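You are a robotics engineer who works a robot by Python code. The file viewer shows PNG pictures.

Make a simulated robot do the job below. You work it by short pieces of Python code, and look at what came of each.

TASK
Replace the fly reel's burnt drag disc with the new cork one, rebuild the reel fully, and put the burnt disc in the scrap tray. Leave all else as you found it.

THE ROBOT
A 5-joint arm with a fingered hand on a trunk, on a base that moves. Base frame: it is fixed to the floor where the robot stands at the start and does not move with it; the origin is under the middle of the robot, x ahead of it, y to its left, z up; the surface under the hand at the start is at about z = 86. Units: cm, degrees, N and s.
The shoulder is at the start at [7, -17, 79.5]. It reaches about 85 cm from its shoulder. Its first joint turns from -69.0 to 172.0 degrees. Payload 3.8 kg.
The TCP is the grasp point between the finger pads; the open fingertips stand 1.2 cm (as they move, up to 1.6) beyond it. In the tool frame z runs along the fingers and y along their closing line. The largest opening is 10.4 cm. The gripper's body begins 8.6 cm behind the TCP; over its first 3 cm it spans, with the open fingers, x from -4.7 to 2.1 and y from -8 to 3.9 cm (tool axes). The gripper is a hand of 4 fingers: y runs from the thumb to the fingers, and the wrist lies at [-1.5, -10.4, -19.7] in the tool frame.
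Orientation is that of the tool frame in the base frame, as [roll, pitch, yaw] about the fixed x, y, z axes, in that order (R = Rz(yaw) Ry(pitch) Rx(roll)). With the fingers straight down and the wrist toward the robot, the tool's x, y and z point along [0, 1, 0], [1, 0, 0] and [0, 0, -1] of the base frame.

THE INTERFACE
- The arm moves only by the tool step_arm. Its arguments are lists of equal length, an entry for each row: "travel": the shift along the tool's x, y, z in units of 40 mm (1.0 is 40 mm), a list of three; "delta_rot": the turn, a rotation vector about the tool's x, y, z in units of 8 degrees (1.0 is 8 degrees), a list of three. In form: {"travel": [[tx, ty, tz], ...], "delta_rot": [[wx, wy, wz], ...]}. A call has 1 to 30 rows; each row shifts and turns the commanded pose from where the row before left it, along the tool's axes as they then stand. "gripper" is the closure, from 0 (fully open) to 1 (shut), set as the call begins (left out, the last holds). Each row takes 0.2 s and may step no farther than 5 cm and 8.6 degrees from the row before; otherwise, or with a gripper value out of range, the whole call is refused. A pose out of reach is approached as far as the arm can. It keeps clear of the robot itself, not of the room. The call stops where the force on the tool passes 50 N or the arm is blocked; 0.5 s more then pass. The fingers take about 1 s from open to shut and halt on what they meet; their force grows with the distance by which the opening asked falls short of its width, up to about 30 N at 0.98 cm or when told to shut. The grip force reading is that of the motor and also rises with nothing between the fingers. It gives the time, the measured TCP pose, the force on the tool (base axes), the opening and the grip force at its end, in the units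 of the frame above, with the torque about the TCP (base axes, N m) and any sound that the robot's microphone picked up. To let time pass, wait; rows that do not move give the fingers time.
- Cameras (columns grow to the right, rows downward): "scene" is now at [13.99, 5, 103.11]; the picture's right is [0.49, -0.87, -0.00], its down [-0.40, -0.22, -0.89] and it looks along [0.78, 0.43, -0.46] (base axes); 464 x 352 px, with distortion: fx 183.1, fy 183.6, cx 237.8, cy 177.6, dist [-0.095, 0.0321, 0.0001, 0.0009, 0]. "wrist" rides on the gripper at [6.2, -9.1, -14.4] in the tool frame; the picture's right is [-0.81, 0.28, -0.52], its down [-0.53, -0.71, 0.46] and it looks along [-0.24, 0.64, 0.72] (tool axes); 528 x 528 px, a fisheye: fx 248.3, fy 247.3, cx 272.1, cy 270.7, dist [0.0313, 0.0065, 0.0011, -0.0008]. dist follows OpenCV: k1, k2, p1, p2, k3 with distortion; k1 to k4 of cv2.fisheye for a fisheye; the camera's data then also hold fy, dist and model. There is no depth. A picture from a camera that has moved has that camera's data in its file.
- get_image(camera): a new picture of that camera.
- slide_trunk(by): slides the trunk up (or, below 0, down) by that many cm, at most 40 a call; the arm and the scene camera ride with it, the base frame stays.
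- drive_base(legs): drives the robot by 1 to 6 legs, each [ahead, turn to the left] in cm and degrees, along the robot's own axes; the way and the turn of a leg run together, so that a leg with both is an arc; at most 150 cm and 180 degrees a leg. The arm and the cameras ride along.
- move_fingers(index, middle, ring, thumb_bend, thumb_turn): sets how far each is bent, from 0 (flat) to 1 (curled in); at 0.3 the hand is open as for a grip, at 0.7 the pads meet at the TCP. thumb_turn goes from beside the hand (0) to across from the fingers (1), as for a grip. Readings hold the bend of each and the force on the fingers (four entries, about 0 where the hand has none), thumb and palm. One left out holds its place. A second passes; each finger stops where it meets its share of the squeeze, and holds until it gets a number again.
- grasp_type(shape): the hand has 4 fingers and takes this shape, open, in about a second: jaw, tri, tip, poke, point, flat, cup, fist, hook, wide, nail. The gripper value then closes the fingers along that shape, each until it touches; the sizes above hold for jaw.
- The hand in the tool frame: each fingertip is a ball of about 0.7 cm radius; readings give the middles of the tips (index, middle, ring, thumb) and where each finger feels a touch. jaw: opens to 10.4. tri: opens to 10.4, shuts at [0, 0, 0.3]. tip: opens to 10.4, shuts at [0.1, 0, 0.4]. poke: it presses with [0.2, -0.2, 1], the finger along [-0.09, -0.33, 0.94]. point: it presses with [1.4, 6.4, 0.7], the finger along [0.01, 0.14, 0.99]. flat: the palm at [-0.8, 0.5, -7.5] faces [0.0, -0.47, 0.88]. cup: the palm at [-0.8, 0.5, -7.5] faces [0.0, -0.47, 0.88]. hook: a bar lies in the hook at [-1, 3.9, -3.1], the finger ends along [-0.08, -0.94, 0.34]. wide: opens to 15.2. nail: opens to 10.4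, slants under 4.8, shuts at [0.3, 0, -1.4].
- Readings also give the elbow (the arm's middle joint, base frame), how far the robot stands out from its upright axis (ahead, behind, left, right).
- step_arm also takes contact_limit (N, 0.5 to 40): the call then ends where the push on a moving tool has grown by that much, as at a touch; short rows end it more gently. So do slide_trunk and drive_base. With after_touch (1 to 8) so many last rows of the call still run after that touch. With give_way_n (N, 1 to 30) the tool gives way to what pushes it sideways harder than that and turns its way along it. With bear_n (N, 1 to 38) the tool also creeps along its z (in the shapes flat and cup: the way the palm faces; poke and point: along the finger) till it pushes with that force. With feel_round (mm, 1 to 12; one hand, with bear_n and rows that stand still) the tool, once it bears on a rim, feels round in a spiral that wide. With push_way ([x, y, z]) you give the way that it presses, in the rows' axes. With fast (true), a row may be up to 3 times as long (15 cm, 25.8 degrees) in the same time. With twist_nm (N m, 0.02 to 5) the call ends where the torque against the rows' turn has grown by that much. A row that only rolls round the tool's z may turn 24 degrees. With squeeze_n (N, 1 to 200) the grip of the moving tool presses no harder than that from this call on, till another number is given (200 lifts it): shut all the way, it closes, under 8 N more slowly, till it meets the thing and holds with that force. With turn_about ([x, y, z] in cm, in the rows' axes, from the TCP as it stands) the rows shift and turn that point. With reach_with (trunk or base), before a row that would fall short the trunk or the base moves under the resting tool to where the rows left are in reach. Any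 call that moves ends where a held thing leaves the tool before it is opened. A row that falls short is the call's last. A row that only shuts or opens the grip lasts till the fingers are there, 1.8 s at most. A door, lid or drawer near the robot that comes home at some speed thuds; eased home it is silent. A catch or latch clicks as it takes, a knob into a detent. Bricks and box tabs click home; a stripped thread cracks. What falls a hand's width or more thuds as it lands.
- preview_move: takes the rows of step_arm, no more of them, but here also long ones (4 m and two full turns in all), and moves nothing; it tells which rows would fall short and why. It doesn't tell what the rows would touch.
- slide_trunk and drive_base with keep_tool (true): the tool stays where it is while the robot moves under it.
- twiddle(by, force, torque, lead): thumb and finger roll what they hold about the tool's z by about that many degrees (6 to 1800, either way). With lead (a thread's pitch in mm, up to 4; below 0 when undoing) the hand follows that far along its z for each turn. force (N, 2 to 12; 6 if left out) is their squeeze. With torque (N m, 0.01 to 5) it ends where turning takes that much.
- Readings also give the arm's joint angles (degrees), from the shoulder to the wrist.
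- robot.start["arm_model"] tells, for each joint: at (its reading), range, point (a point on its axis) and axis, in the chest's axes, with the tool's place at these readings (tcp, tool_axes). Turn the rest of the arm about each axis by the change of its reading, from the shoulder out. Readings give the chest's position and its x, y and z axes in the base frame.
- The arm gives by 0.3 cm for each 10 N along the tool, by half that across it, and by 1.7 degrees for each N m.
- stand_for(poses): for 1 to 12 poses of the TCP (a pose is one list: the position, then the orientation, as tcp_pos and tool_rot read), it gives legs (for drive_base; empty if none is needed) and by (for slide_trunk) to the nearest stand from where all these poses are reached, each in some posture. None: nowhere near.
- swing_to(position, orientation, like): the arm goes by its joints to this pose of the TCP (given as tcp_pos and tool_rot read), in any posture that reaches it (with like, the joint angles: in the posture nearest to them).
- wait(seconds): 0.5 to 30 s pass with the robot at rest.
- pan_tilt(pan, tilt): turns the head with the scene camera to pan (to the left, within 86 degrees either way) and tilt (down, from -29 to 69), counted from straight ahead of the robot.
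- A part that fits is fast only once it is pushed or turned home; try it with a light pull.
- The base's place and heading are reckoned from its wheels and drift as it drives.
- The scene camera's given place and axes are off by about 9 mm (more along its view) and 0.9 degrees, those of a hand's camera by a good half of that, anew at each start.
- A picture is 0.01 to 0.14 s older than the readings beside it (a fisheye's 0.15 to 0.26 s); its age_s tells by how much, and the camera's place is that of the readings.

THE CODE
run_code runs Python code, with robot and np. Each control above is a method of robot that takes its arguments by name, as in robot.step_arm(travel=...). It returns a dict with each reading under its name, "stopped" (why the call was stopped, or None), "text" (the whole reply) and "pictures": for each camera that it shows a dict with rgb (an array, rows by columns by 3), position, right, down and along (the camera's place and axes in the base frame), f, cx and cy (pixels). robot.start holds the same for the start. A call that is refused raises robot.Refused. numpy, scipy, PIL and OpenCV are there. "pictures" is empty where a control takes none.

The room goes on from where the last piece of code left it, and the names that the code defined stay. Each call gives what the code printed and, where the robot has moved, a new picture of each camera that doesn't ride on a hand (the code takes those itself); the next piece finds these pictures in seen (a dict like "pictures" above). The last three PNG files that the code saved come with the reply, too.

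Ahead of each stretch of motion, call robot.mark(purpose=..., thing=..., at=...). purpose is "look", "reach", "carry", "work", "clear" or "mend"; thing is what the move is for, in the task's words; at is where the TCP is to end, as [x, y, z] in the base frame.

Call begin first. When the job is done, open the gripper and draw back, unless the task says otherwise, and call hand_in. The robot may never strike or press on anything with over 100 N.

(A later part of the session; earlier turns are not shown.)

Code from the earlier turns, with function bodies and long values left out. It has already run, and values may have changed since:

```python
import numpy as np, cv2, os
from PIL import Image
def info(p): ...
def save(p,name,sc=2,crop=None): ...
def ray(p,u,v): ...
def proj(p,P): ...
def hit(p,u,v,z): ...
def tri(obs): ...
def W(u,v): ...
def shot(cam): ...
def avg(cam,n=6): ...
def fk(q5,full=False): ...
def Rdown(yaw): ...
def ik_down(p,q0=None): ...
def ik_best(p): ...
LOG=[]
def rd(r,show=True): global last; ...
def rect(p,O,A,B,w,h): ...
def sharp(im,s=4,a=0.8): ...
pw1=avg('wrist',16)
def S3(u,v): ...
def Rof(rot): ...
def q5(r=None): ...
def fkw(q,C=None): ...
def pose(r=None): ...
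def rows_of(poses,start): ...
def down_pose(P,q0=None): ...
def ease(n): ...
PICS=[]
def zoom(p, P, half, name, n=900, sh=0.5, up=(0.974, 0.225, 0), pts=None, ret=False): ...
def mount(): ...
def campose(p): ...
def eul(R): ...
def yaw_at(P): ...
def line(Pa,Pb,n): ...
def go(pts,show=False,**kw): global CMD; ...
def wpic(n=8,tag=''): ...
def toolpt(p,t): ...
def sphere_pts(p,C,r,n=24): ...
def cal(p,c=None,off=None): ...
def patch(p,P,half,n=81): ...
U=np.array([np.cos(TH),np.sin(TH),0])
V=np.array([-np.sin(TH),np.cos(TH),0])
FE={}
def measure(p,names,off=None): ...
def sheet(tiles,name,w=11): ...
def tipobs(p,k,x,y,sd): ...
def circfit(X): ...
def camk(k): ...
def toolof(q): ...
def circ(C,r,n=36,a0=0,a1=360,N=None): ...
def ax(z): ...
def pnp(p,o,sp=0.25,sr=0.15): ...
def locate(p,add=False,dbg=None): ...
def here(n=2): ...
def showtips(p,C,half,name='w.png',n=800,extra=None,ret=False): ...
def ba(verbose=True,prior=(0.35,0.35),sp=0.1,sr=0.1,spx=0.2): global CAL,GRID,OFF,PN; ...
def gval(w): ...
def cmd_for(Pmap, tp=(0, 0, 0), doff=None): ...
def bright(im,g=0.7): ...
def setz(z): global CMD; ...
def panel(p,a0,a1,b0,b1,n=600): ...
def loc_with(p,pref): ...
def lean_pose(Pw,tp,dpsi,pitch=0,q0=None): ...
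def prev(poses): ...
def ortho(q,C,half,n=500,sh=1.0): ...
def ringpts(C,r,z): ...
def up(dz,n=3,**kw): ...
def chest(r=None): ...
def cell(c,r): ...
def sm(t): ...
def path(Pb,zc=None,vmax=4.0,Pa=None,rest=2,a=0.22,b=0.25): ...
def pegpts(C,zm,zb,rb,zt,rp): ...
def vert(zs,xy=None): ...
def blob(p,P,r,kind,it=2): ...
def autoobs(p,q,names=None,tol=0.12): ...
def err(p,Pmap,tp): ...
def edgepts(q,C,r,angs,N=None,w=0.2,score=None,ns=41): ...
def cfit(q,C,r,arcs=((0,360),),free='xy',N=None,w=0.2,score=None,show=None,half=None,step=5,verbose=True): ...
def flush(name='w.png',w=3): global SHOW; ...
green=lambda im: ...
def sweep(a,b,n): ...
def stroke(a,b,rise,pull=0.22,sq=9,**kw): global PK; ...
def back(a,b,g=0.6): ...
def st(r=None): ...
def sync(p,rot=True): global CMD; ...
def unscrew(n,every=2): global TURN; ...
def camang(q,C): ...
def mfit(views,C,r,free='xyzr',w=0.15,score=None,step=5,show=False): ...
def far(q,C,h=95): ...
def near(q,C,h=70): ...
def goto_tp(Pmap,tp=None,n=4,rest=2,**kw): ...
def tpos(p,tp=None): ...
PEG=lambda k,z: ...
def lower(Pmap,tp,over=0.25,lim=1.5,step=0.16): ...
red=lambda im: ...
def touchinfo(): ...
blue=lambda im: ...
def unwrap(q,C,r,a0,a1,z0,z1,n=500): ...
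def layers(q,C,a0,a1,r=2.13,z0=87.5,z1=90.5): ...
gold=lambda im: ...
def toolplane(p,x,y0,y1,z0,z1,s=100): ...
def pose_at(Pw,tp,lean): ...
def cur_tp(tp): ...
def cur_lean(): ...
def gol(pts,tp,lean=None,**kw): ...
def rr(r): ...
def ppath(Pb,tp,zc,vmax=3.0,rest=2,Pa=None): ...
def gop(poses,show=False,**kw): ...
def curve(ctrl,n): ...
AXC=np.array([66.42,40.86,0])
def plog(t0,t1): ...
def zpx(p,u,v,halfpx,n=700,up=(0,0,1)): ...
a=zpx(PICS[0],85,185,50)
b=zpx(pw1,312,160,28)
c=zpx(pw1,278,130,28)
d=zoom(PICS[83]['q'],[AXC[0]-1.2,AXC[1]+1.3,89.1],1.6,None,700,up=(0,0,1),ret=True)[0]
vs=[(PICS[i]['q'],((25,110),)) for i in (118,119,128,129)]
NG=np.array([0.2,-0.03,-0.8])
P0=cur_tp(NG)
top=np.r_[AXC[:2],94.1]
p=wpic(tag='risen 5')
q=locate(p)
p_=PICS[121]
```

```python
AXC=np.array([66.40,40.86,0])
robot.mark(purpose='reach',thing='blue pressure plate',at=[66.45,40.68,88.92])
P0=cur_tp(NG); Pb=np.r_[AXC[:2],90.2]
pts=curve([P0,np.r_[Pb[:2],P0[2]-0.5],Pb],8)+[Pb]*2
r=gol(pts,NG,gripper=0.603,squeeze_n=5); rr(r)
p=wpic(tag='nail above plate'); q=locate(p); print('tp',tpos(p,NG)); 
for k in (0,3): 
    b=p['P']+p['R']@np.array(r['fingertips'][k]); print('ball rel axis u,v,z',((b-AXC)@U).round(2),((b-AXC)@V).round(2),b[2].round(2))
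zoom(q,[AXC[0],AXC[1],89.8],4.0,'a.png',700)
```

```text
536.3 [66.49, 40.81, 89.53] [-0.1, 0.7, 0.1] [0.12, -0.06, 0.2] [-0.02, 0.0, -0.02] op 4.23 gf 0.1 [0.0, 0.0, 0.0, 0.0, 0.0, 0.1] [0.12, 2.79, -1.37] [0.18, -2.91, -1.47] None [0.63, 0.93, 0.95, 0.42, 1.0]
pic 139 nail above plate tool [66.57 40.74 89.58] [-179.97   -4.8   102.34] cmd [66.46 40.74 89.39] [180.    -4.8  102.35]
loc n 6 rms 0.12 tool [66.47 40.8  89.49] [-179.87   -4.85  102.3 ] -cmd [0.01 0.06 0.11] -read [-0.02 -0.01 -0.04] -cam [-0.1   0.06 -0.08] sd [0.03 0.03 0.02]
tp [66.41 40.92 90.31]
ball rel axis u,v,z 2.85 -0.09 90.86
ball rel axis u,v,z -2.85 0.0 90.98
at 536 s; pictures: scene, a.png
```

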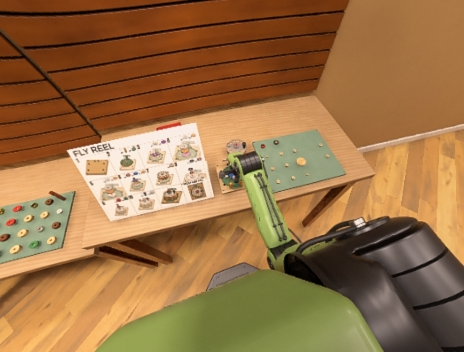

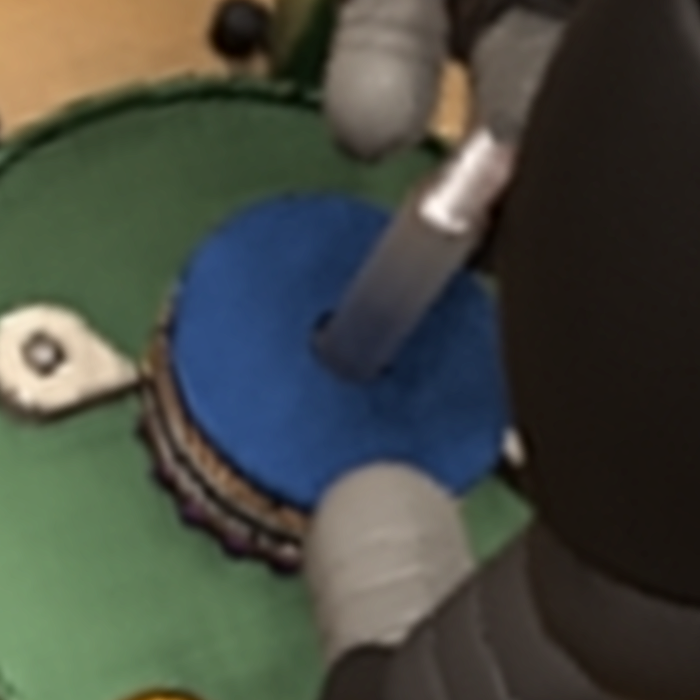

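```python
sync(p)
P0=cur_tp(NG); Pb=np.r_[(AXC-0.04*U)[:2],89.72]
r=gol(curve([P0,np.r_[Pb[:2],P0[2]-0.1],Pb],4)+[Pb]*3,NG); rr(r)
p=wpic(tag='nail at plate'); q=locate(p); print('tp',tpos(p,NG)); 
def balls(p):
    for k in (0,3): 
        b=p['P']+p['R']@np.array(p['r']['fingertips'][k]); print('ball rel axis u,v,z',((b-AXC)@U).round(2),((b-AXC)@V).round(2),b[2].round(2))
balls(p)
```

```text
537.8 [66.47, 40.68, 88.9] [0.1, -0.2, 1.3] [-0.64, -0.18, 0.8] [0.04, -0.02, 0.01] op 4.2 gf 0.1 [0.7, 0.1, 0.0, 0.1, 0.0, 0.0] [0.12, 2.79, -1.37] [0.18, -2.91, -1.47] [[0.01, 5.16, -1.96], None, None, None] [0.64, 0.93, 0.95, 0.42, 1.0]
pic 140 nail at plate tool [66.33 40.64 88.78] [-179.94   -4.8   102.26] cmd [66.42 40.73 88.91] [180.    -4.8  102.37]
loc n 5 rms 0.11 tool [66.4  40.72 88.84] [-179.91   -4.82  102.28] -cmd [-0.02 -0.01 -0.07] -read [-0.07  0.04 -0.06] -cam [0.07 0.07 0.06] sd [0.04 0.03 0.02]
tp [66.34 40.84 89.65]
ball rel axis u,v,z 2.76 -0.15 90.21
ball rel axis u,v,z -2.94 -0.06 90.32
at 538 s; pictures: scene
```

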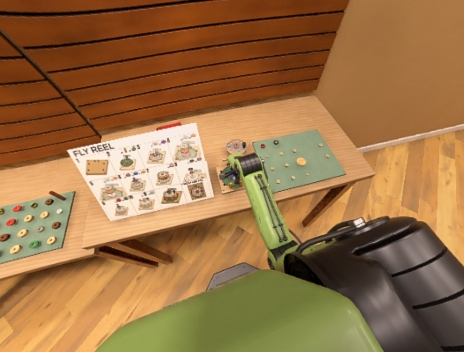

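```python
robot.mark(purpose='work',thing='blue pressure plate',at=[66.45,40.72,88.92])
Pb=np.r_[(AXC+0.02*U)[:2],89.73]
r=gol([Pb]*4,NG,gripper=0.645,squeeze_n=1.5); rr(r)
r=gol([Pb]*2,NG); rr(r)
p=wpic(tag='nail touch plate'); q=locate(p); print('tp',tpos(p,NG)); balls(p)
```

```text
539.5 [66.5, 40.7, 88.9] [-0.3, 0.2, 1.7] [0.31, -0.1, 0.27] [0.02, -0.03, 0.01] op 3.71 gf 0.1 [0.0, 0.1, 0.1, 0.0, 0.0, 0.0] [0.26, 2.63, -1.47] [0.13, -2.64, -1.49] None [0.66, 0.94, 0.96, 0.45, 1.0]
540.1 [66.49, 40.69, 88.87] [0.0, -0.1, -0.5] [0.2, -0.07, 0.51] [0.0, 0.05, 0.01] op 3.76 gf 0.0 [0.0, 0.1, 0.0, 0.0, 0.1, 0.2] [0.26, 2.63, -1.47] [0.25, -2.73, -1.42] None [0.66, 0.93, 0.95, 0.45, 1.0]
pic 141 nail touch plate tool [66.34 40.66 88.76] [-179.85   -4.8   102.24] cmd [66.48 40.74 88.92] [180.    -4.8  102.35]
loc n 5 rms 0.13 tool [66.41 40.73 88.81] [-179.82   -4.84  102.28] -cmd [-0.07 -0.01 -0.11] -read [-0.08  0.04 -0.06] -cam [0.06 0.07 0.05] sd [0.04 0.03 0.02]
tp [66.35 40.85 89.62]
ball rel axis u,v,z 2.61 -0.01 90.29
ball rel axis u,v,z -2.75 0.02 90.25
at 540 s; pictures: scene
```

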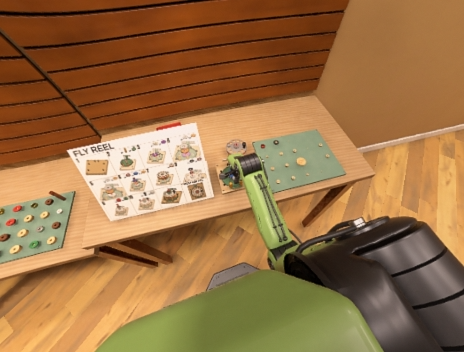

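```python
Pb=np.r_[(AXC+0.05*U)[:2],89.79]
r=gol([Pb]*2,NG,gripper=1.0,squeeze_n=1.5); rr(r)
for i in range(2):
    r=gol([Pb]*2,NG); rr(r)
p=wpic(tag='nail pinch plate'); q=locate(p); print('tp',tpos(p,NG)); balls(p)
zoom(q,[AXC[0],AXC[1],89.8],3.5,'a.png',700)
```

```text
540.9 [66.31, 40.68, 88.88] [-0.8, -0.1, 2.8] None [0.0, 0.03, 0.01] op 3.58 gf 1.7 [0.0, 0.0, 0.0, 0.1, 0.0, 0.0] [0.11, 2.45, -1.43] [0.15, -2.53, -1.52] None [0.67, 0.94, 0.96, 0.48, 1.0]
541.9 [66.56, 40.85, 89.05] [0.0, 0.2, 3.0] [-0.55, 0.02, 2.73] [0.0, 0.0, -0.01] op 3.43 gf 1.0 [2.8, 0.0, 0.0, 0.1, 1.8, 0.1] [0.11, 2.39, -1.37] [0.15, -2.53, -1.52] [[-0.01, 2.15, -0.92], None, None, [0.05, -2.04, -0.72]] [0.68, 0.93, 0.95, 0.47, 1.0]
542.8 [66.54, 40.84, 89.06] [1.1, 0.0, 3.4] [-0.19, 0.2, 3.4] [0.02, -0.03, 0.0] op 3.43 gf 1.4 [3.1, 0.0, 0.0, 0.0, 2.1, 0.1] [0.09, 2.46, -1.34] [0.15, -2.53, -1.52] [[-0.1, 2.09, -0.79], None, None, [-0.15, -1.98, -0.79]] [0.68, 0.93, 0.95, 0.47, 1.0]
pic 142 nail pinch plate tool [66.47 40.79 88.89] [-180.     -4.79  102.26] cmd [66.51 40.75 88.98] [180.    -4.8  102.35]
loc n 5 rms 0.09 tool [66.48 40.81 89.01] [-179.98   -4.86  102.29] -cmd [-0.02  0.06  0.03] -read [-0.06 -0.03 -0.05] -cam [0.01 0.01 0.11] sd [0.04 0.03 0.02]
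tp [66.43 40.93 89.82]
ball rel axis u,v,z 2.53 -0.11 90.35
ball rel axis u,v,z -2.46 -0.03 90.53
at 543 s; pictures: scene, a.png
```

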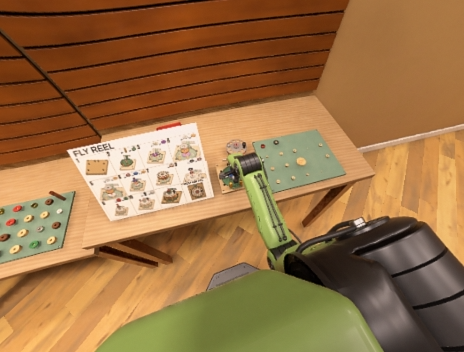

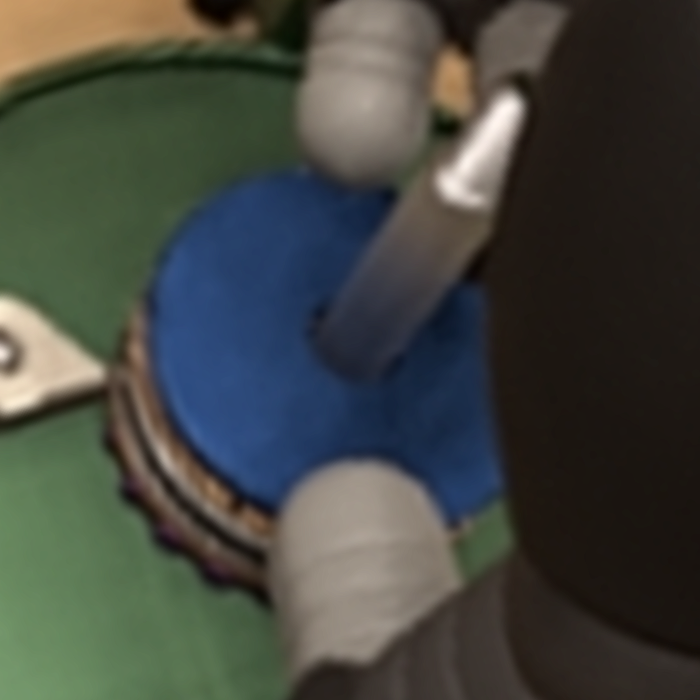

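```python
SHOW=[]
ims=[]
for i in [139,140,141,142]:
    p=PICS[i]; q=p['q']
    C,_,_=cfit(q,np.r_[AXC[:2],89.89],2.08,arcs=((15,100),),free='xy',score=blue)
    ims.append(bright(zoom(q,[AXC[0]-0.3,AXC[1]+0.3,89.5],2.9,None,700,ret=True)[0]))
Image.fromarray(np.vstack([np.hstack(ims[:2]),np.hstack(ims[2:])])).save('a.png')
Image.fromarray(np.hstack([layers(PICS[i]['q'],AXC,70,170,r=2.1) for i in (140,142)])).save('b.png')
```

```text
circle [66.41 40.85 89.89] r 2.080 tilt [0. 0.] inl 17/17 rms 0.019
circle [66.39 40.86 89.89] r 2.080 tilt [0. 0.] inl 17/17 rms 0.019
circle [66.38 40.85 89.89] r 2.080 tilt [0. 0.] inl 16/17 rms 0.017
circle [66.46 40.84 89.89] r 2.080 tilt [0. 0.] inl 17/17 rms 0.017
at 543 s; pictures: a.png, b.png
```

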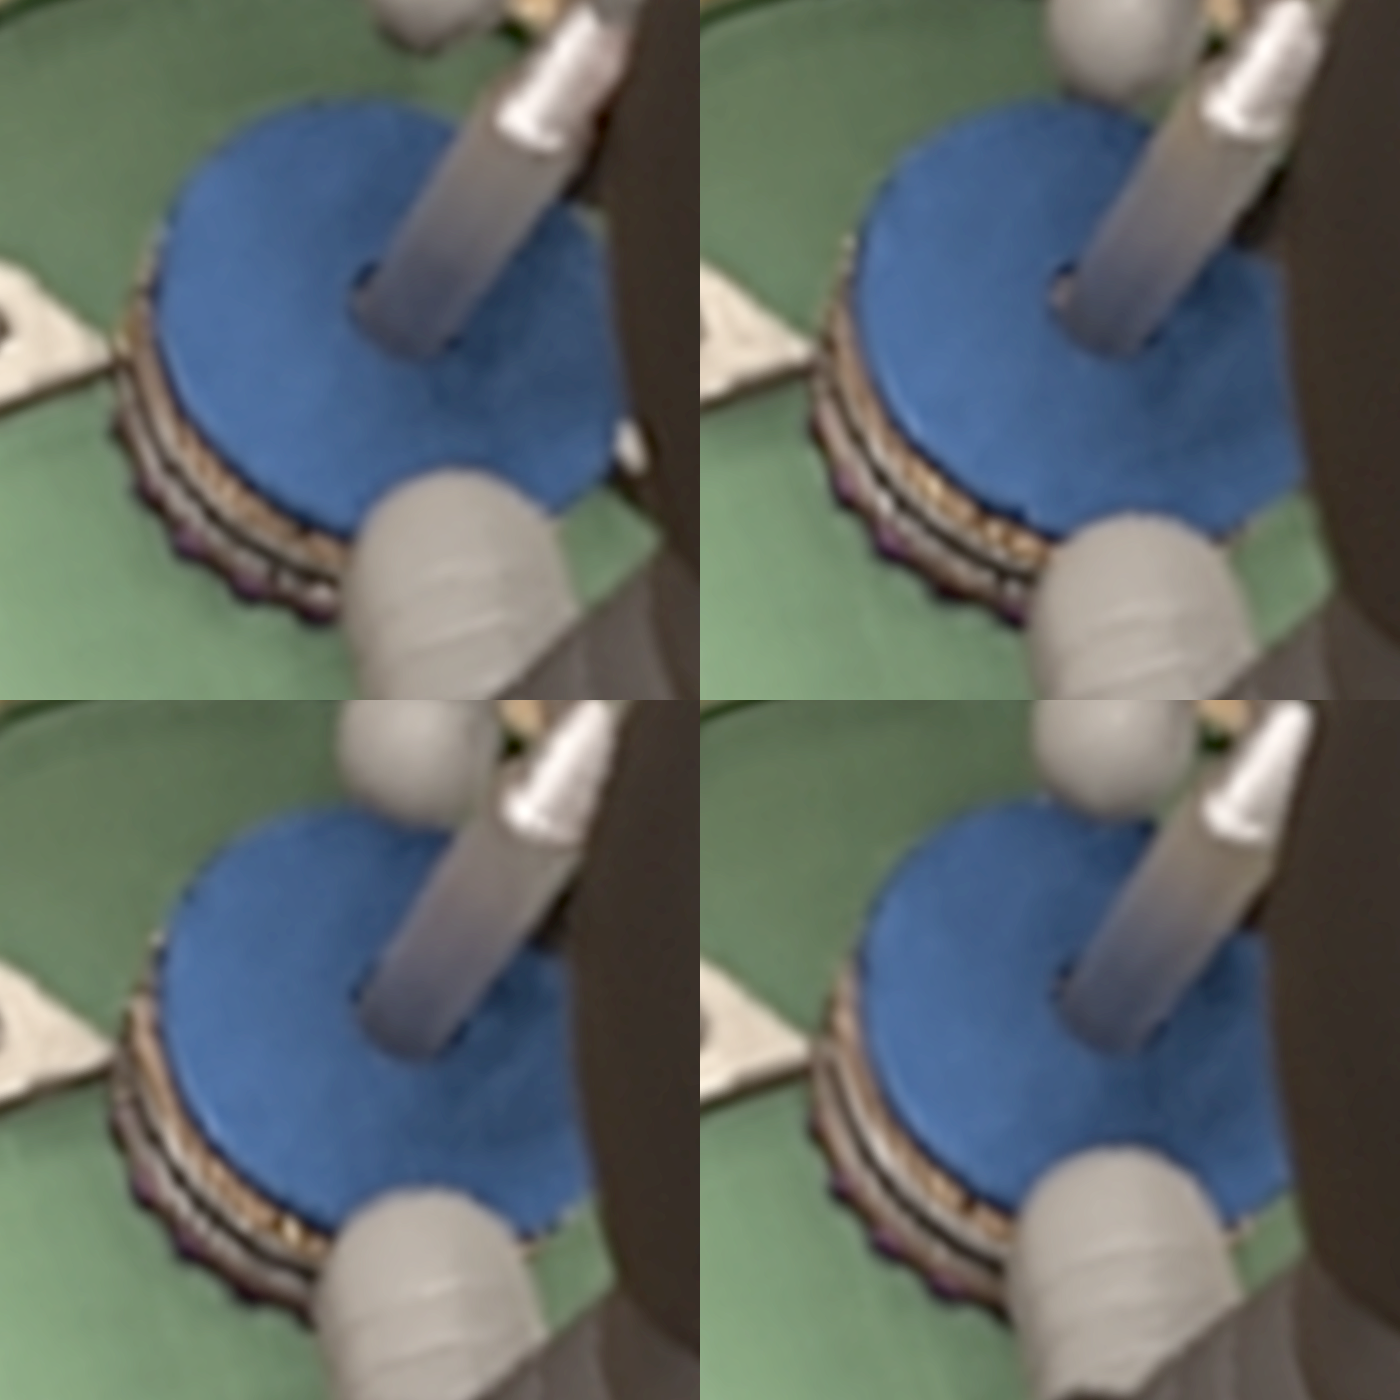

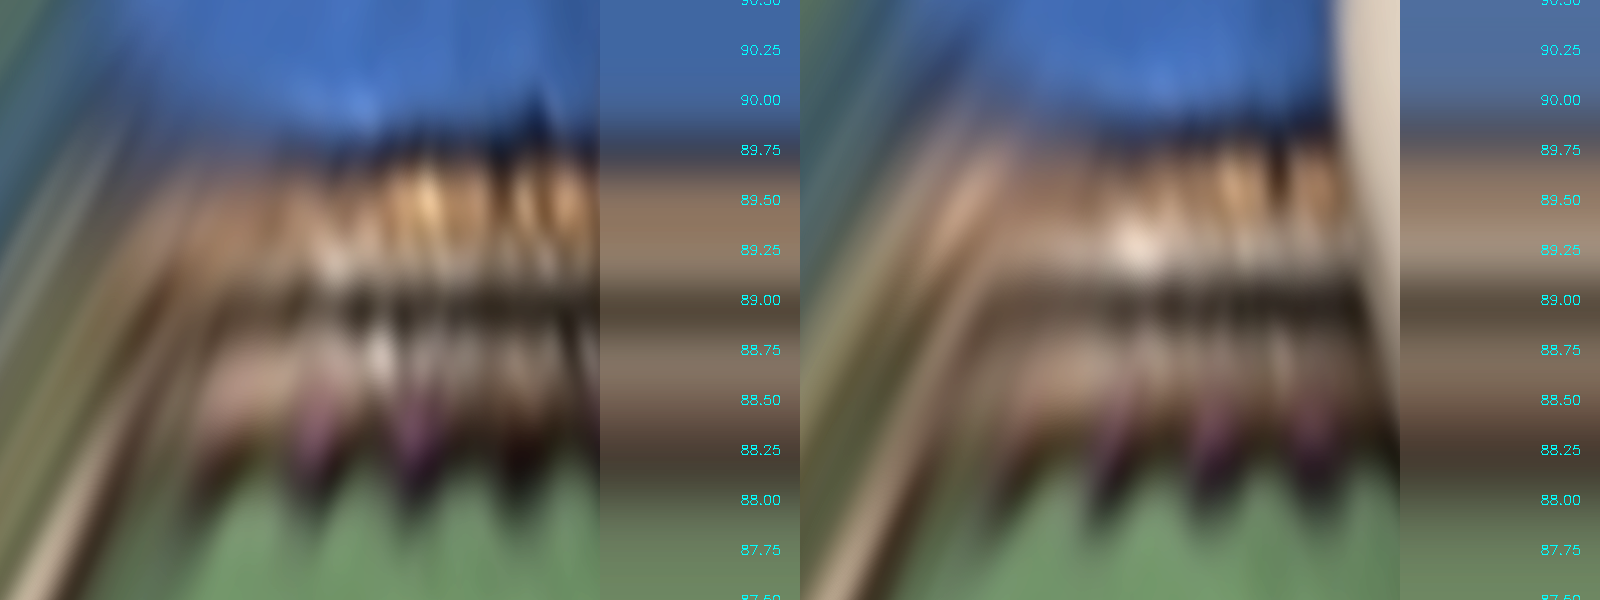

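```python
rows=[]
for r in LOG:
    t=r.get('touch')
    if not t: continue
    for k,ffi,sg in ((0,0,-1),(3,4,1)):
        if t[k] is None: continue
        d=np.array(t[k])-np.array(r['fingertips'][k])
        if np.linalg.norm(d)>1.4: continue
        rows.append((r['time'],r.get('shape'),k,r['opening'],r['finger forces'][ffi],d[0],sg*d[1],d[2],r['fingertips'][k][2]))
im=np.full((900,1600,3),255,np.uint8)
def P2(i,j,a,b): return (int(400+800*i+a*220),int(130+450*j+b*220))
for i in (0,1):
    for j in (0,1):
        cv2.circle(im,P2(i,j,0,0),int(0.7*220),(200,200,200),1); cv2.circle(im,P2(i,j,0,0),int(0.5*220),(220,220,220),1); cv2.circle(im,P2(i,j,0,0),3,(0,0,0),-1)
for t,sh,k,op,f,dx,din,dz,bz in rows:
    j=1 if bz>-0.5 else 0; i=0 if k==0 else 1
    col=(255,0,0) if t>500 else (0,150,0) if t>415 else (0,0,255) if t>370 else (150,150,150) if t>90 else (230,160,0)
    cv2.circle(im,P2(i,j,din,dz),int(2+min(f,20)**0.5*1.5),col,1 if t<370 else -1)
Image.fromarray(im).save('a.png')
import collections
for name,a,b in [('cap',38,91),('knob nail',94,152),('washer',376,390),('hub',402,415),('spindle',429,432),('bearing',463,477),('plate',505,545)]:
    for k in (0,3):
        A=np.array([x[3:] for x in rows if a<=x[0]<=b and x[2]==k and x[8]<-0.5])
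        if len(A): print(name,k,len(A),'op,f,dx,in,down,bz',A.mean(0).round(2),'sd',A.std(0).round(2))
```

```text
cap 0 38 op,f,dx,in,down,bz [ 1.61  8.01 -0.13  0.48  0.45 -1.3 ] sd [0.16 2.57 0.15 0.05 0.08 0.04]
cap 3 37 op,f,dx,in,down,bz [ 1.59  7.1  -0.06  0.54  0.51 -1.47] sd [0.11 1.98 0.11 0.08 0.13 0.06]
knob nail 0 30 op,f,dx,in,down,bz [ 2.68 17.17 -0.07  0.38  0.07 -1.38] sd [0.32 8.19 0.13 0.12 0.13 0.1 ]
knob nail 3 30 op,f,dx,in,down,bz [ 2.68 15.36  0.07  0.5   0.03 -1.49] sd [0.32 8.47 0.15 0.11 0.1  0.07]
washer 0 5 op,f,dx,in,down,bz [ 1.94  5.72 -0.35  0.48  0.56 -1.34] sd [0.04 0.4  0.12 0.07 0.05 0.  ]
washer 3 5 op,f,dx,in,down,bz [ 1.94  5.74 -0.32  0.6   0.74 -1.52] sd [0.04 0.73 0.06 0.03 0.11 0.03]
hub 0 5 op,f,dx,in,down,bz [ 1.75 11.16 -0.26  0.37  0.48 -1.31] sd [0.02 3.58 0.1  0.05 0.03 0.01]
hub 3 5 op,f,dx,in,down,bz [ 1.75 11.6  -0.31  0.55  0.79 -1.52] sd [0.02 3.44 0.01 0.04 0.04 0.01]
spindle 0 2 op,f,dx,in,down,bz [ 0.65  8.4  -0.11  0.4   0.65 -1.37] sd [0.02 1.2  0.01 0.03 0.03 0.  ]
spindle 3 2 op,f,dx,in,down,bz [ 0.65  6.45 -0.01  0.48  0.68 -1.47] sd [0.02 1.15 0.01 0.01 0.01 0.  ]
bearing 0 9 op,f,dx,in,down,bz [ 1.57  1.68 -0.41  0.54  0.51 -1.38] sd [0.03 0.45 0.1  0.03 0.06 0.  ]
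bearing 3 9 op,f,dx,in,down,bz [ 1.57  1.64 -0.08  0.58  0.58 -1.5 ] sd [0.03 0.48 0.2  0.04 0.11 0.01]
plate 0 6 op,f,dx,in,down,bz [ 3.2   2.17  0.06  0.37  0.59 -1.38] sd [0.34 0.73 0.18 0.09 0.15 0.04]
plate 3 6 op,f,dx,in,down,bz [ 3.2   1.38 -0.19  0.36  0.73 -1.49] sd [0.34 0.59 0.09 0.18 0.09 0.03]
at 543 s; pictures: a.png
```

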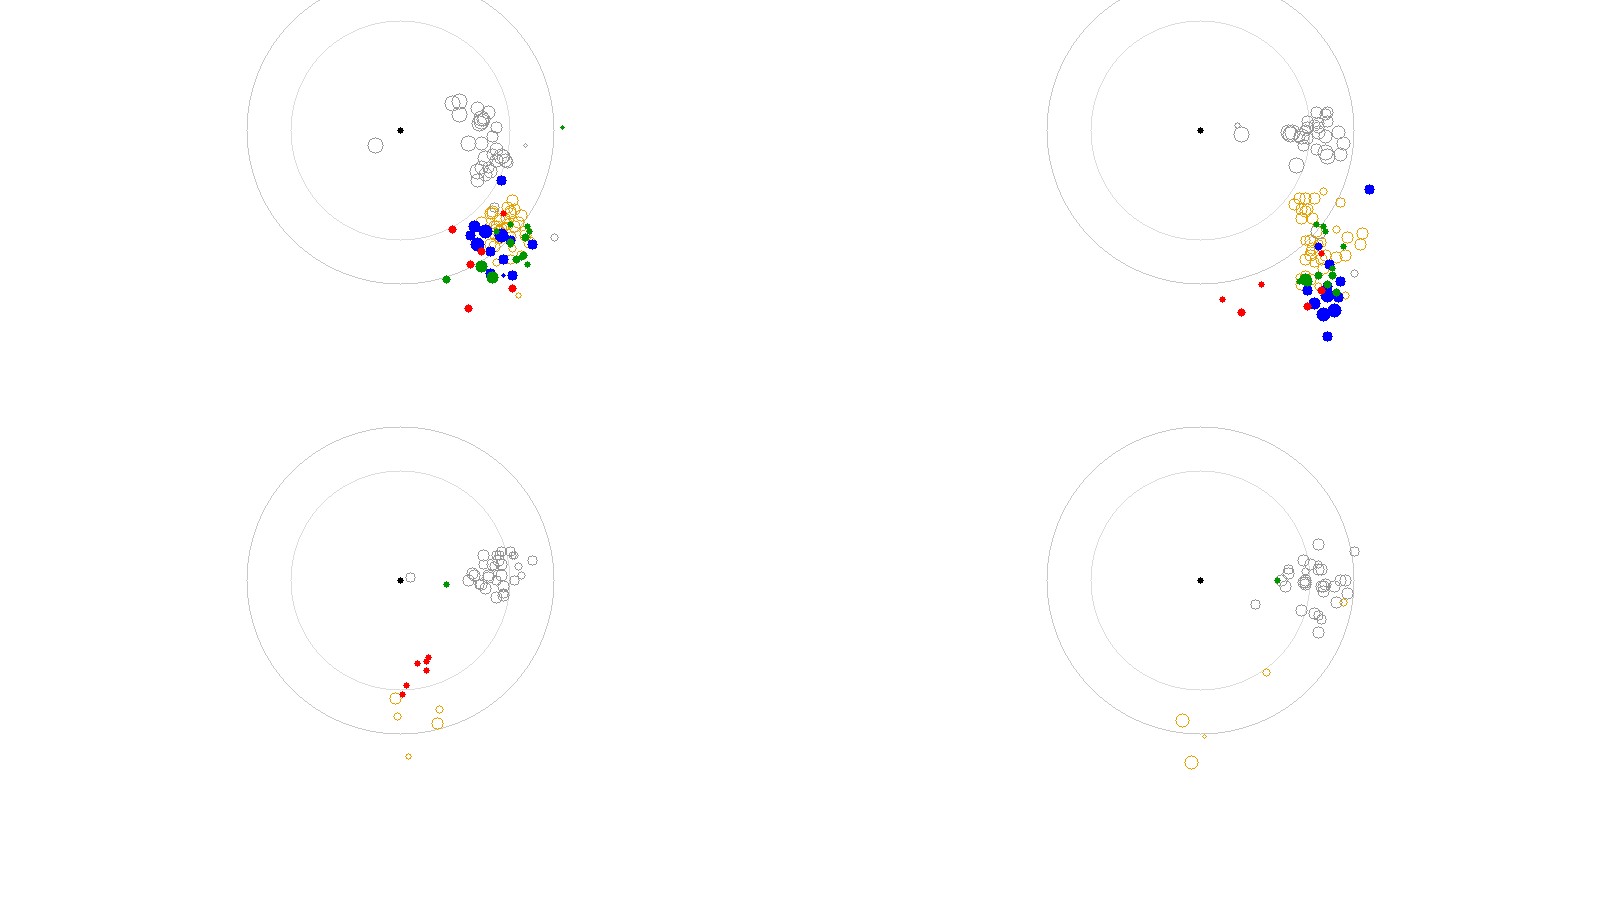

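```python
robot.mark(purpose='mend',thing='top cork disc and pressure plate',at=[66.43,40.72,88.68])
Pa=cur_tp(NG); Pb=np.r_[(AXC+0.0*U)[:2],89.50]
r=gol([Pa,Pa]+curve([Pa,np.r_[Pb[:2],Pa[2]-0.05],Pb],3)+[Pb]*3,NG,gripper=0.612,squeeze_n=2); rr(r)
p=wpic(tag='nail at cork'); q=locate(p); print('tp',tpos(p,NG)); balls(p)
cfit(q,np.r_[AXC[:2],89.89],2.08,arcs=((15,100),),free='xy',score=blue)
zoom(q,[AXC[0],AXC[1],89.8],3.5,'a.png',700)
```

```text
545.4 [66.52, 40.8, 88.7] [-0.6, 0.6, 2.3] [-1.55, 0.17, 2.26] [0.0, -0.14, 0.03] op 4.11 gf 0.0 [2.5, 0.1, 0.1, 0.0, 0.1, 0.0] [0.14, 2.64, -1.47] [0.24, -2.78, -1.54] [[-0.02, 5.04, -2.09], None, None, None] [0.64, 0.94, 0.96, 0.43, 1.0]
pic 143 nail at cork tool [66.34 40.72 88.71] [179.8   -4.78 102.37] cmd [66.46 40.74 88.69] [180.    -4.8  102.36]
loc n 5 rms 0.10 tool [66.43 40.76 88.71] [179.87  -4.82 102.33] -cmd [-0.02  0.02  0.02] -read [-0.09 -0.04  0.01] -cam [ 0.09  0.04 -0.  ] sd [0.03 0.03 0.02]
tp [66.38 40.88 89.52]
ball rel axis u,v,z 2.65 -0.11 90.19
ball rel axis u,v,z -2.77 0.02 90.25
circle [66.42 40.8  89.89] r 2.080 tilt [0. 0.] inl 17/17 rms 0.018
at 545 s; pictures: scene, a.png
```

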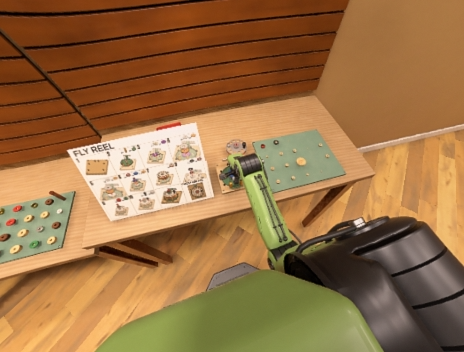

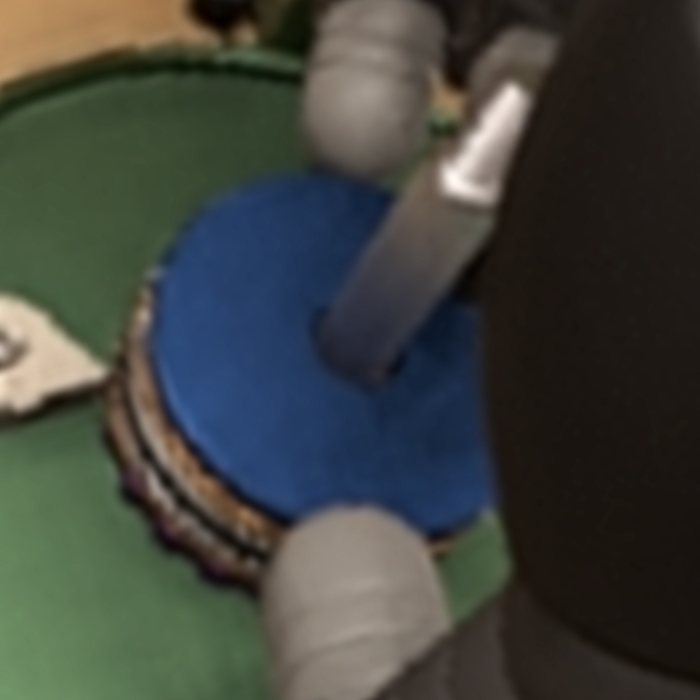

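```python
robot.mark(purpose='work',thing='top cork disc and pressure plate',at=[66.43,40.72,88.68])
Pb=np.r_[(AXC-0.04*U)[:2],89.50]
r=gol([Pb]*3,NG,gripper=0.69,squeeze_n=2); rr(r)
for i in range(2):
    r=gol([Pb]*2,NG); rr(r)
p=wpic(tag='nail pinch cork'); q=locate(p); print('tp',tpos(p,NG)); balls(p)
cfit(q,np.r_[AXC[:2],89.89],2.08,arcs=((15,100),),free='xy',score=blue)
zoom(q,[AXC[0],AXC[1],89.8],3.5,'a.png',700)
```

```text
546.5 [66.53, 40.78, 88.67] [1.0, 0.6, 2.6] [0.36, 0.69, 2.36] [0.01, -0.05, 0.02] op 3.91 gf 2.1 [1.3, 0.1, 0.1, 0.0, 0.1, 0.0] [0.14, 2.64, -1.47] [0.12, -2.76, -1.52] [[0.0, 5.13, -2.07], None, None, None] [0.65, 0.95, 0.97, 0.44, 1.0]
547.0 [66.53, 40.78, 88.68] [0.3, 0.6, 2.3] [0.84, 0.47, 2.14] [0.0, -0.05, 0.01] op 3.86 gf 1.7 [1.2, 0.0, 0.0, 0.0, 0.1, 0.1] [0.14, 2.64, -1.47] [0.12, -2.76, -1.52] [[0.02, 5.12, -2.11], None, None, None] [0.65, 0.95, 0.97, 0.45, 1.0]
547.5 [66.53, 40.78, 88.68] [0.6, -0.5, 3.1] [0.51, 0.5, 2.0] [0.02, -0.02, 0.0] op 3.86 gf 2.8 [1.1, 0.1, 0.0, 0.0, 0.0, 0.0] [0.14, 2.64, -1.47] [0.12, -2.76, -1.52] [[-0.04, 5.15, -2.12], None, None, None] [0.65, 0.95, 0.97, 0.45, 1.0]
pic 144 nail pinch cork tool [66.46 40.75 88.72] [179.97  -4.83 102.28] cmd [66.42 40.73 88.69] [180.    -4.8  102.37]
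loc n 5 rms 0.10 tool [66.45 40.74 88.68] [-179.97   -4.81  102.29] -cmd [ 0.03  0.01 -0.  ] -read [-0.08 -0.04  0.  ] -cam [-0.02 -0.01 -0.04] sd [0.03 0.03 0.02]
tp [66.39 40.86 89.5 ]
ball rel axis u,v,z 2.66 -0.13 90.16
ball rel axis u,v,z -2.74 -0.11 90.21
circle [66.39 40.82 89.89] r 2.080 tilt [0. 0.] inl 17/17 rms 0.021
at 548 s; pictures: scene, a.png
```

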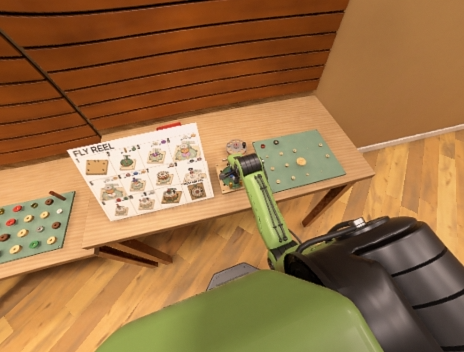

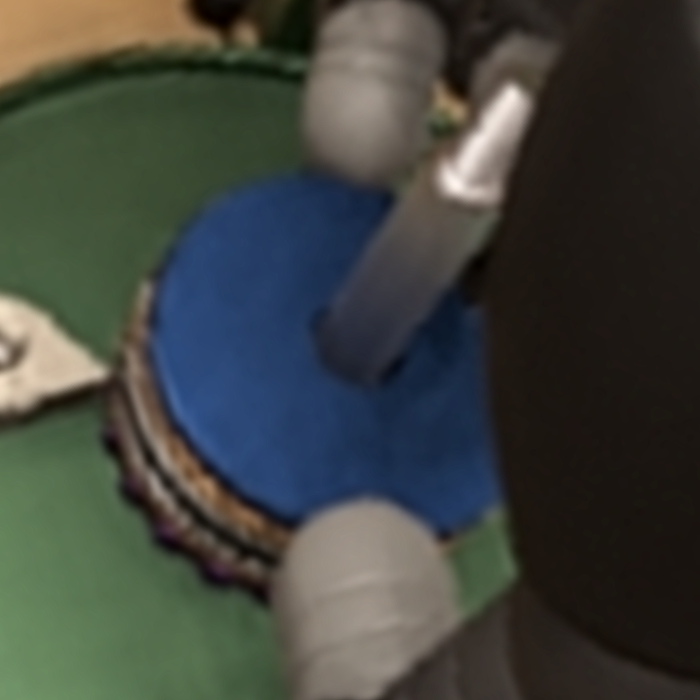

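```python
ims=[]; lay=[]
q0_=PICS[144]['q']
for i in range(5):
    r=rd(robot.wait(seconds=0.5),False); rr(r)
    p=wpic(n=12,tag='still %d'%i); p['q']=dict(q0_,rgb=p['rgb'])
for p in PICS[-6:]:
    ims.append(bright(zoom(p['q'],[AXC[0]-0.5,AXC[1]+0.6,89.3],2.5,None,500,ret=True)[0]))
Image.fromarray(np.vstack([np.hstack(ims[:3]),np.hstack(ims[3:])])).save('a.png')
```

```text
548.0 [66.53, 40.78, 88.68] [0.1, -0.4, 1.7] [1.14, 0.66, 2.09] [0.0, -0.01, 0.03] op 3.86 gf 2.7 [1.3, 0.0, 0.1, 0.1, 0.0, 0.1] [0.14, 2.64, -1.47] [0.12, -2.76, -1.52] [[-0.02, 5.15, -2.05], None, None, None] [0.65, 0.95, 0.97, 0.45, 1.0]
pic 145 still 0 tool [66.46 40.75 88.72] [179.97  -4.83 102.27] cmd [66.42 40.73 88.69] [180.    -4.8  102.37]
548.5 [66.53, 40.78, 88.68] [0.6, -0.3, 2.5] [0.82, 0.22, 1.95] [0.01, -0.1, 0.0] op 3.86 gf 1.9 [1.2, 0.0, 0.1, 0.1, 0.1, 0.1] [0.14, 2.64, -1.47] [0.12, -2.76, -1.52] [[-0.02, 5.09, -2.04], None, None, None] [0.65, 0.95, 0.97, 0.45, 1.0]
pic 146 still 1 tool [66.46 40.75 88.71] [179.97  -4.83 102.27] cmd [66.42 40.73 88.69] [180.    -4.8  102.37]
549.0 [66.53, 40.78, 88.68] [0.8, 0.2, 2.7] [0.12, 0.24, 1.99] [-0.01, -0.04, 0.0] op 3.86 gf 1.9 [1.3, 0.0, 0.1, 0.0, 0.1, 0.0] [0.14, 2.64, -1.47] [0.12, -2.76, -1.52] [[0.0, 5.13, -2.14], None, None, None] [0.65, 0.95, 0.97, 0.45, 1.0]
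pic 147 still 2 tool [66.46 40.75 88.71] [179.97  -4.83 102.27] cmd [66.42 40.73 88.69] [180.    -4.8  102.37]
549.5 [66.53, 40.78, 88.68] [0.5, 0.5, 2.0] [0.58, 0.43, 2.15] [0.02, -0.07, -0.01] op 3.86 gf 2.0 [1.3, 0.1, 0.0, 0.1, 0.0, 0.0] [0.14, 2.64, -1.47] [0.12, -2.76, -1.52] [[-0.01, 5.14, -2.11], None, None, None] [0.65, 0.95, 0.97, 0.45, 1.0]
pic 148 still 3 tool [66.46 40.75 88.71] [179.97  -4.83 102.27] cmd [66.42 40.73 88.69] [180.    -4.8  102.37]
550.1 [66.53, 40.78, 88.68] [1.1, 0.8, 1.3] [0.78, 0.3, 2.27] [0.02, -0.08, -0.01] op 3.86 gf 2.0 [1.3, 0.0, 0.0, 0.1, 0.0, 0.0] [0.14, 2.64, -1.47] [0.12, -2.76, -1.52] [[0.0, 5.15, -2.08], None, None, None] [0.65, 0.95, 0.97, 0.45, 1.0]
pic 149 still 4 tool [66.46 40.75 88.71] [179.97  -4.83 102.27] cmd [66.42 40.73 88.69] [180.    -4.8  102.37]
at 550 s; pictures: scene, a.png
```

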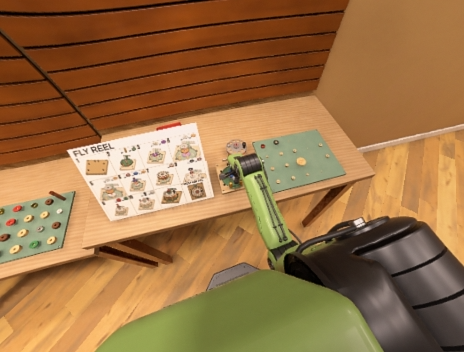

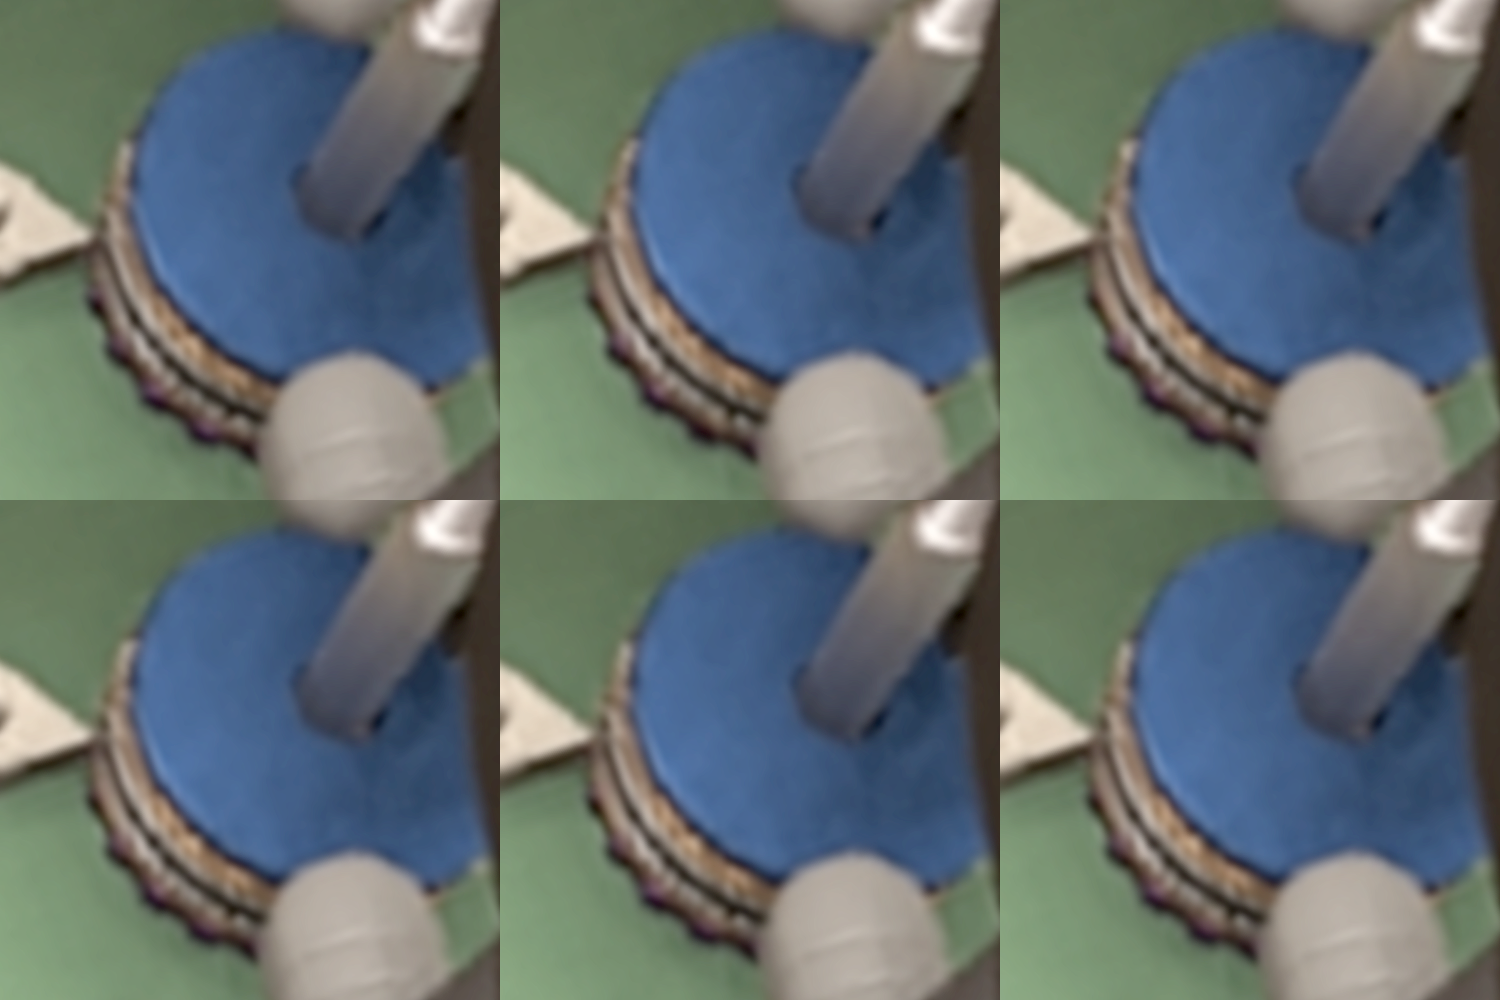

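```python
Pb=np.r_[(AXC-0.15*U)[:2],89.53]
r=gol([Pb]*2,NG); rr(r)
r=gol([Pb]*2,NG); rr(r)
r=gol([Pb]*2,NG); rr(r)
p=wpic(tag='nail pinch cork'); q=locate(p); print('tp',tpos(p,NG)); balls(p)
cfit(q,np.r_[AXC[:2],89.89],2.08,arcs=((15,100),),free='xy',score=blue)
zoom(q,[AXC[0],AXC[1],89.8],3.5,'a.png',700)
```

```text
550.7 [66.39, 40.54, 88.84] [1.1, -0.2, 1.4] None [0.0, 0.05, 0.0] op 3.8 gf 1.9 [0.6, 0.0, 0.0, 0.1, 0.0, 0.0] [0.0, 2.66, -1.4] [0.2, -2.56, -1.54] [[-0.32, 2.21, -0.88], None, None, None] [0.66, 0.95, 0.97, 0.45, 1.0]
551.4 [66.42, 40.55, 88.83] [1.7, 1.3, 3.2] [2.14, -0.05, 1.92] [0.02, -0.11, -0.02] op 3.72 gf 2.0 [0.1, 0.0, 0.0, 0.0, 0.0, 0.0] [0.0, 2.66, -1.4] [0.12, -2.59, -1.51] None [0.66, 0.95, 0.97, 0.46, 1.0]
552.1 [66.4, 40.54, 88.82] [1.7, 0.7, 1.8] [1.66, 0.4, 2.19] [0.01, 0.09, 0.0] op 3.71 gf 2.1 [0.8, 0.0, 0.0, 0.0, 0.3, 0.1] [0.0, 2.66, -1.4] [0.12, -2.59, -1.51] [[-0.27, 2.2, -0.9], None, None, None] [0.66, 0.95, 0.97, 0.47, 1.0]
pic 150 nail pinch cork tool [66.39 40.61 88.76] [-179.98   -4.69  102.21] cmd [66.31 40.7  88.72] [180.    -4.8  102.39]
loc n 5 rms 0.12 tool [66.32 40.65 88.69] [-179.9    -4.72  102.24] -cmd [ 0.01 -0.06 -0.02] -read [-0.08  0.11 -0.13] -cam [-0.06  0.03 -0.06] sd [0.04 0.03 0.02]
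tp [66.27 40.77 89.51]
ball rel axis u,v,z 2.54 -0.33 90.08
ball rel axis u,v,z -2.71 -0.18 90.21
circle [66.33 40.78 89.89] r 2.080 tilt [0. 0.] inl 17/17 rms 0.018
at 552 s; pictures: scene, a.png
```

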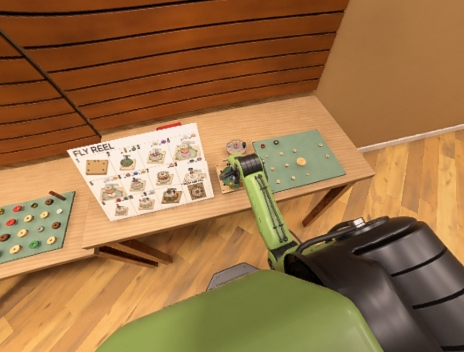

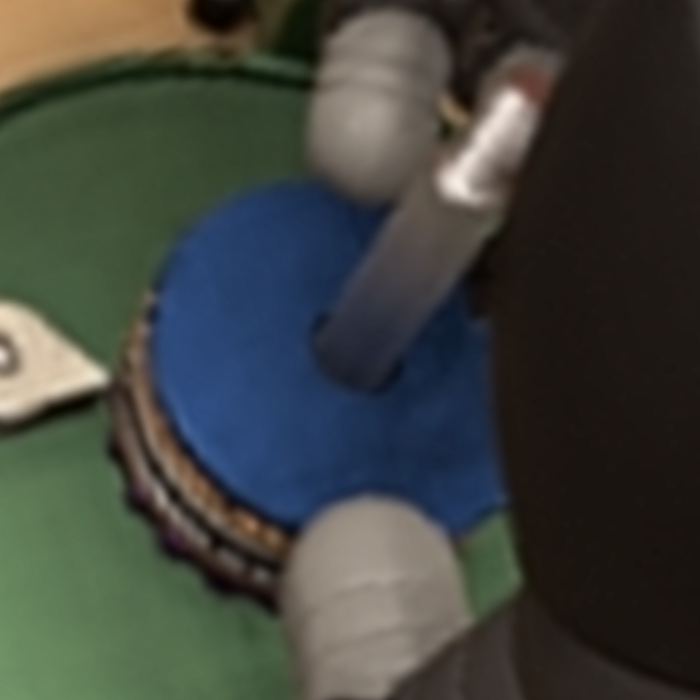

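```python
Pb=np.r_[(AXC-0.10*U+0.04*V)[:2],89.62]
r=gol([Pb]*2,NG,gripper=0.69,squeeze_n=3); rr(r)
r=gol([Pb]*2,NG); rr(r)
r=gol([Pb]*2,NG); rr(r)
p=wpic(tag='nail pinch cork'); q=locate(p); print('tp',tpos(p,NG)); balls(p)
cfit(q,np.r_[AXC[:2],89.89],2.08,arcs=((15,100),),free='xy',score=blue)
zoom(q,[AXC[0],AXC[1],89.8],3.5,'a.png',700)
```

```text
555.8 [66.41, 40.71, 88.84] [-1.4, -0.5, 1.9] None [0.04, -0.03, 0.01] op 3.31 gf 2.8 [0.0, 0.2, 0.0, 0.1, 0.1, 0.1] [0.21, 2.27, -1.33] [0.04, -2.39, -1.5] None [0.7, 0.97, 0.99, 0.5, 1.0]
557.0 [66.45, 40.75, 88.8] [0.6, -0.8, 0.9] [-0.68, -0.6, 2.57] [0.02, -0.03, -0.03] op 3.26 gf 0.3 [12.3, 0.2, 0.0, 0.1, 0.1, 0.0] [0.18, 2.21, -1.46] [0.14, -2.35, -1.55] [[0.13, 2.2, -0.97], None, None, None] [0.7, 0.94, 0.96, 0.5, 1.0]
557.6 [66.31, 40.76, 88.92] [-0.5, -1.5, 2.6] [-0.56, -0.37, 2.02] [0.1, -0.04, 0.0] op 3.19 gf 1.2 [23.9, 0.1, 0.0, 0.0, 1.5, 0.2] [0.18, 2.21, -1.46] [0.14, -2.35, -1.55] [[0.01, 2.29, -0.97], None, None, [0.11, -1.7, -1.18]] [0.7, 0.94, 0.96, 0.5, 1.0]
pic 151 nail pinch cork tool [66.34 40.74 88.89] [179.89  -4.82 102.3 ] cmd [66.35 40.75 88.81] [180.    -4.8  102.45]
loc n 5 rms 0.12 tool [66.31 40.79 88.82] [179.96  -4.87 102.31] -cmd [-0.04  0.03  0.02] -read [ 0.    0.03 -0.1 ] -cam [-0.02  0.05 -0.06] sd [0.04 0.03 0.02]
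tp [66.25 40.91 89.64]
ball rel axis u,v,z 2.11 -0.01 90.29
ball rel axis u,v,z -2.45 -0.03 90.38
circle [66.55 40.9  89.89] r 2.080 tilt [0. 0.] inl 16/17 rms 0.019
at 558 s; pictures: scene, a.png
```

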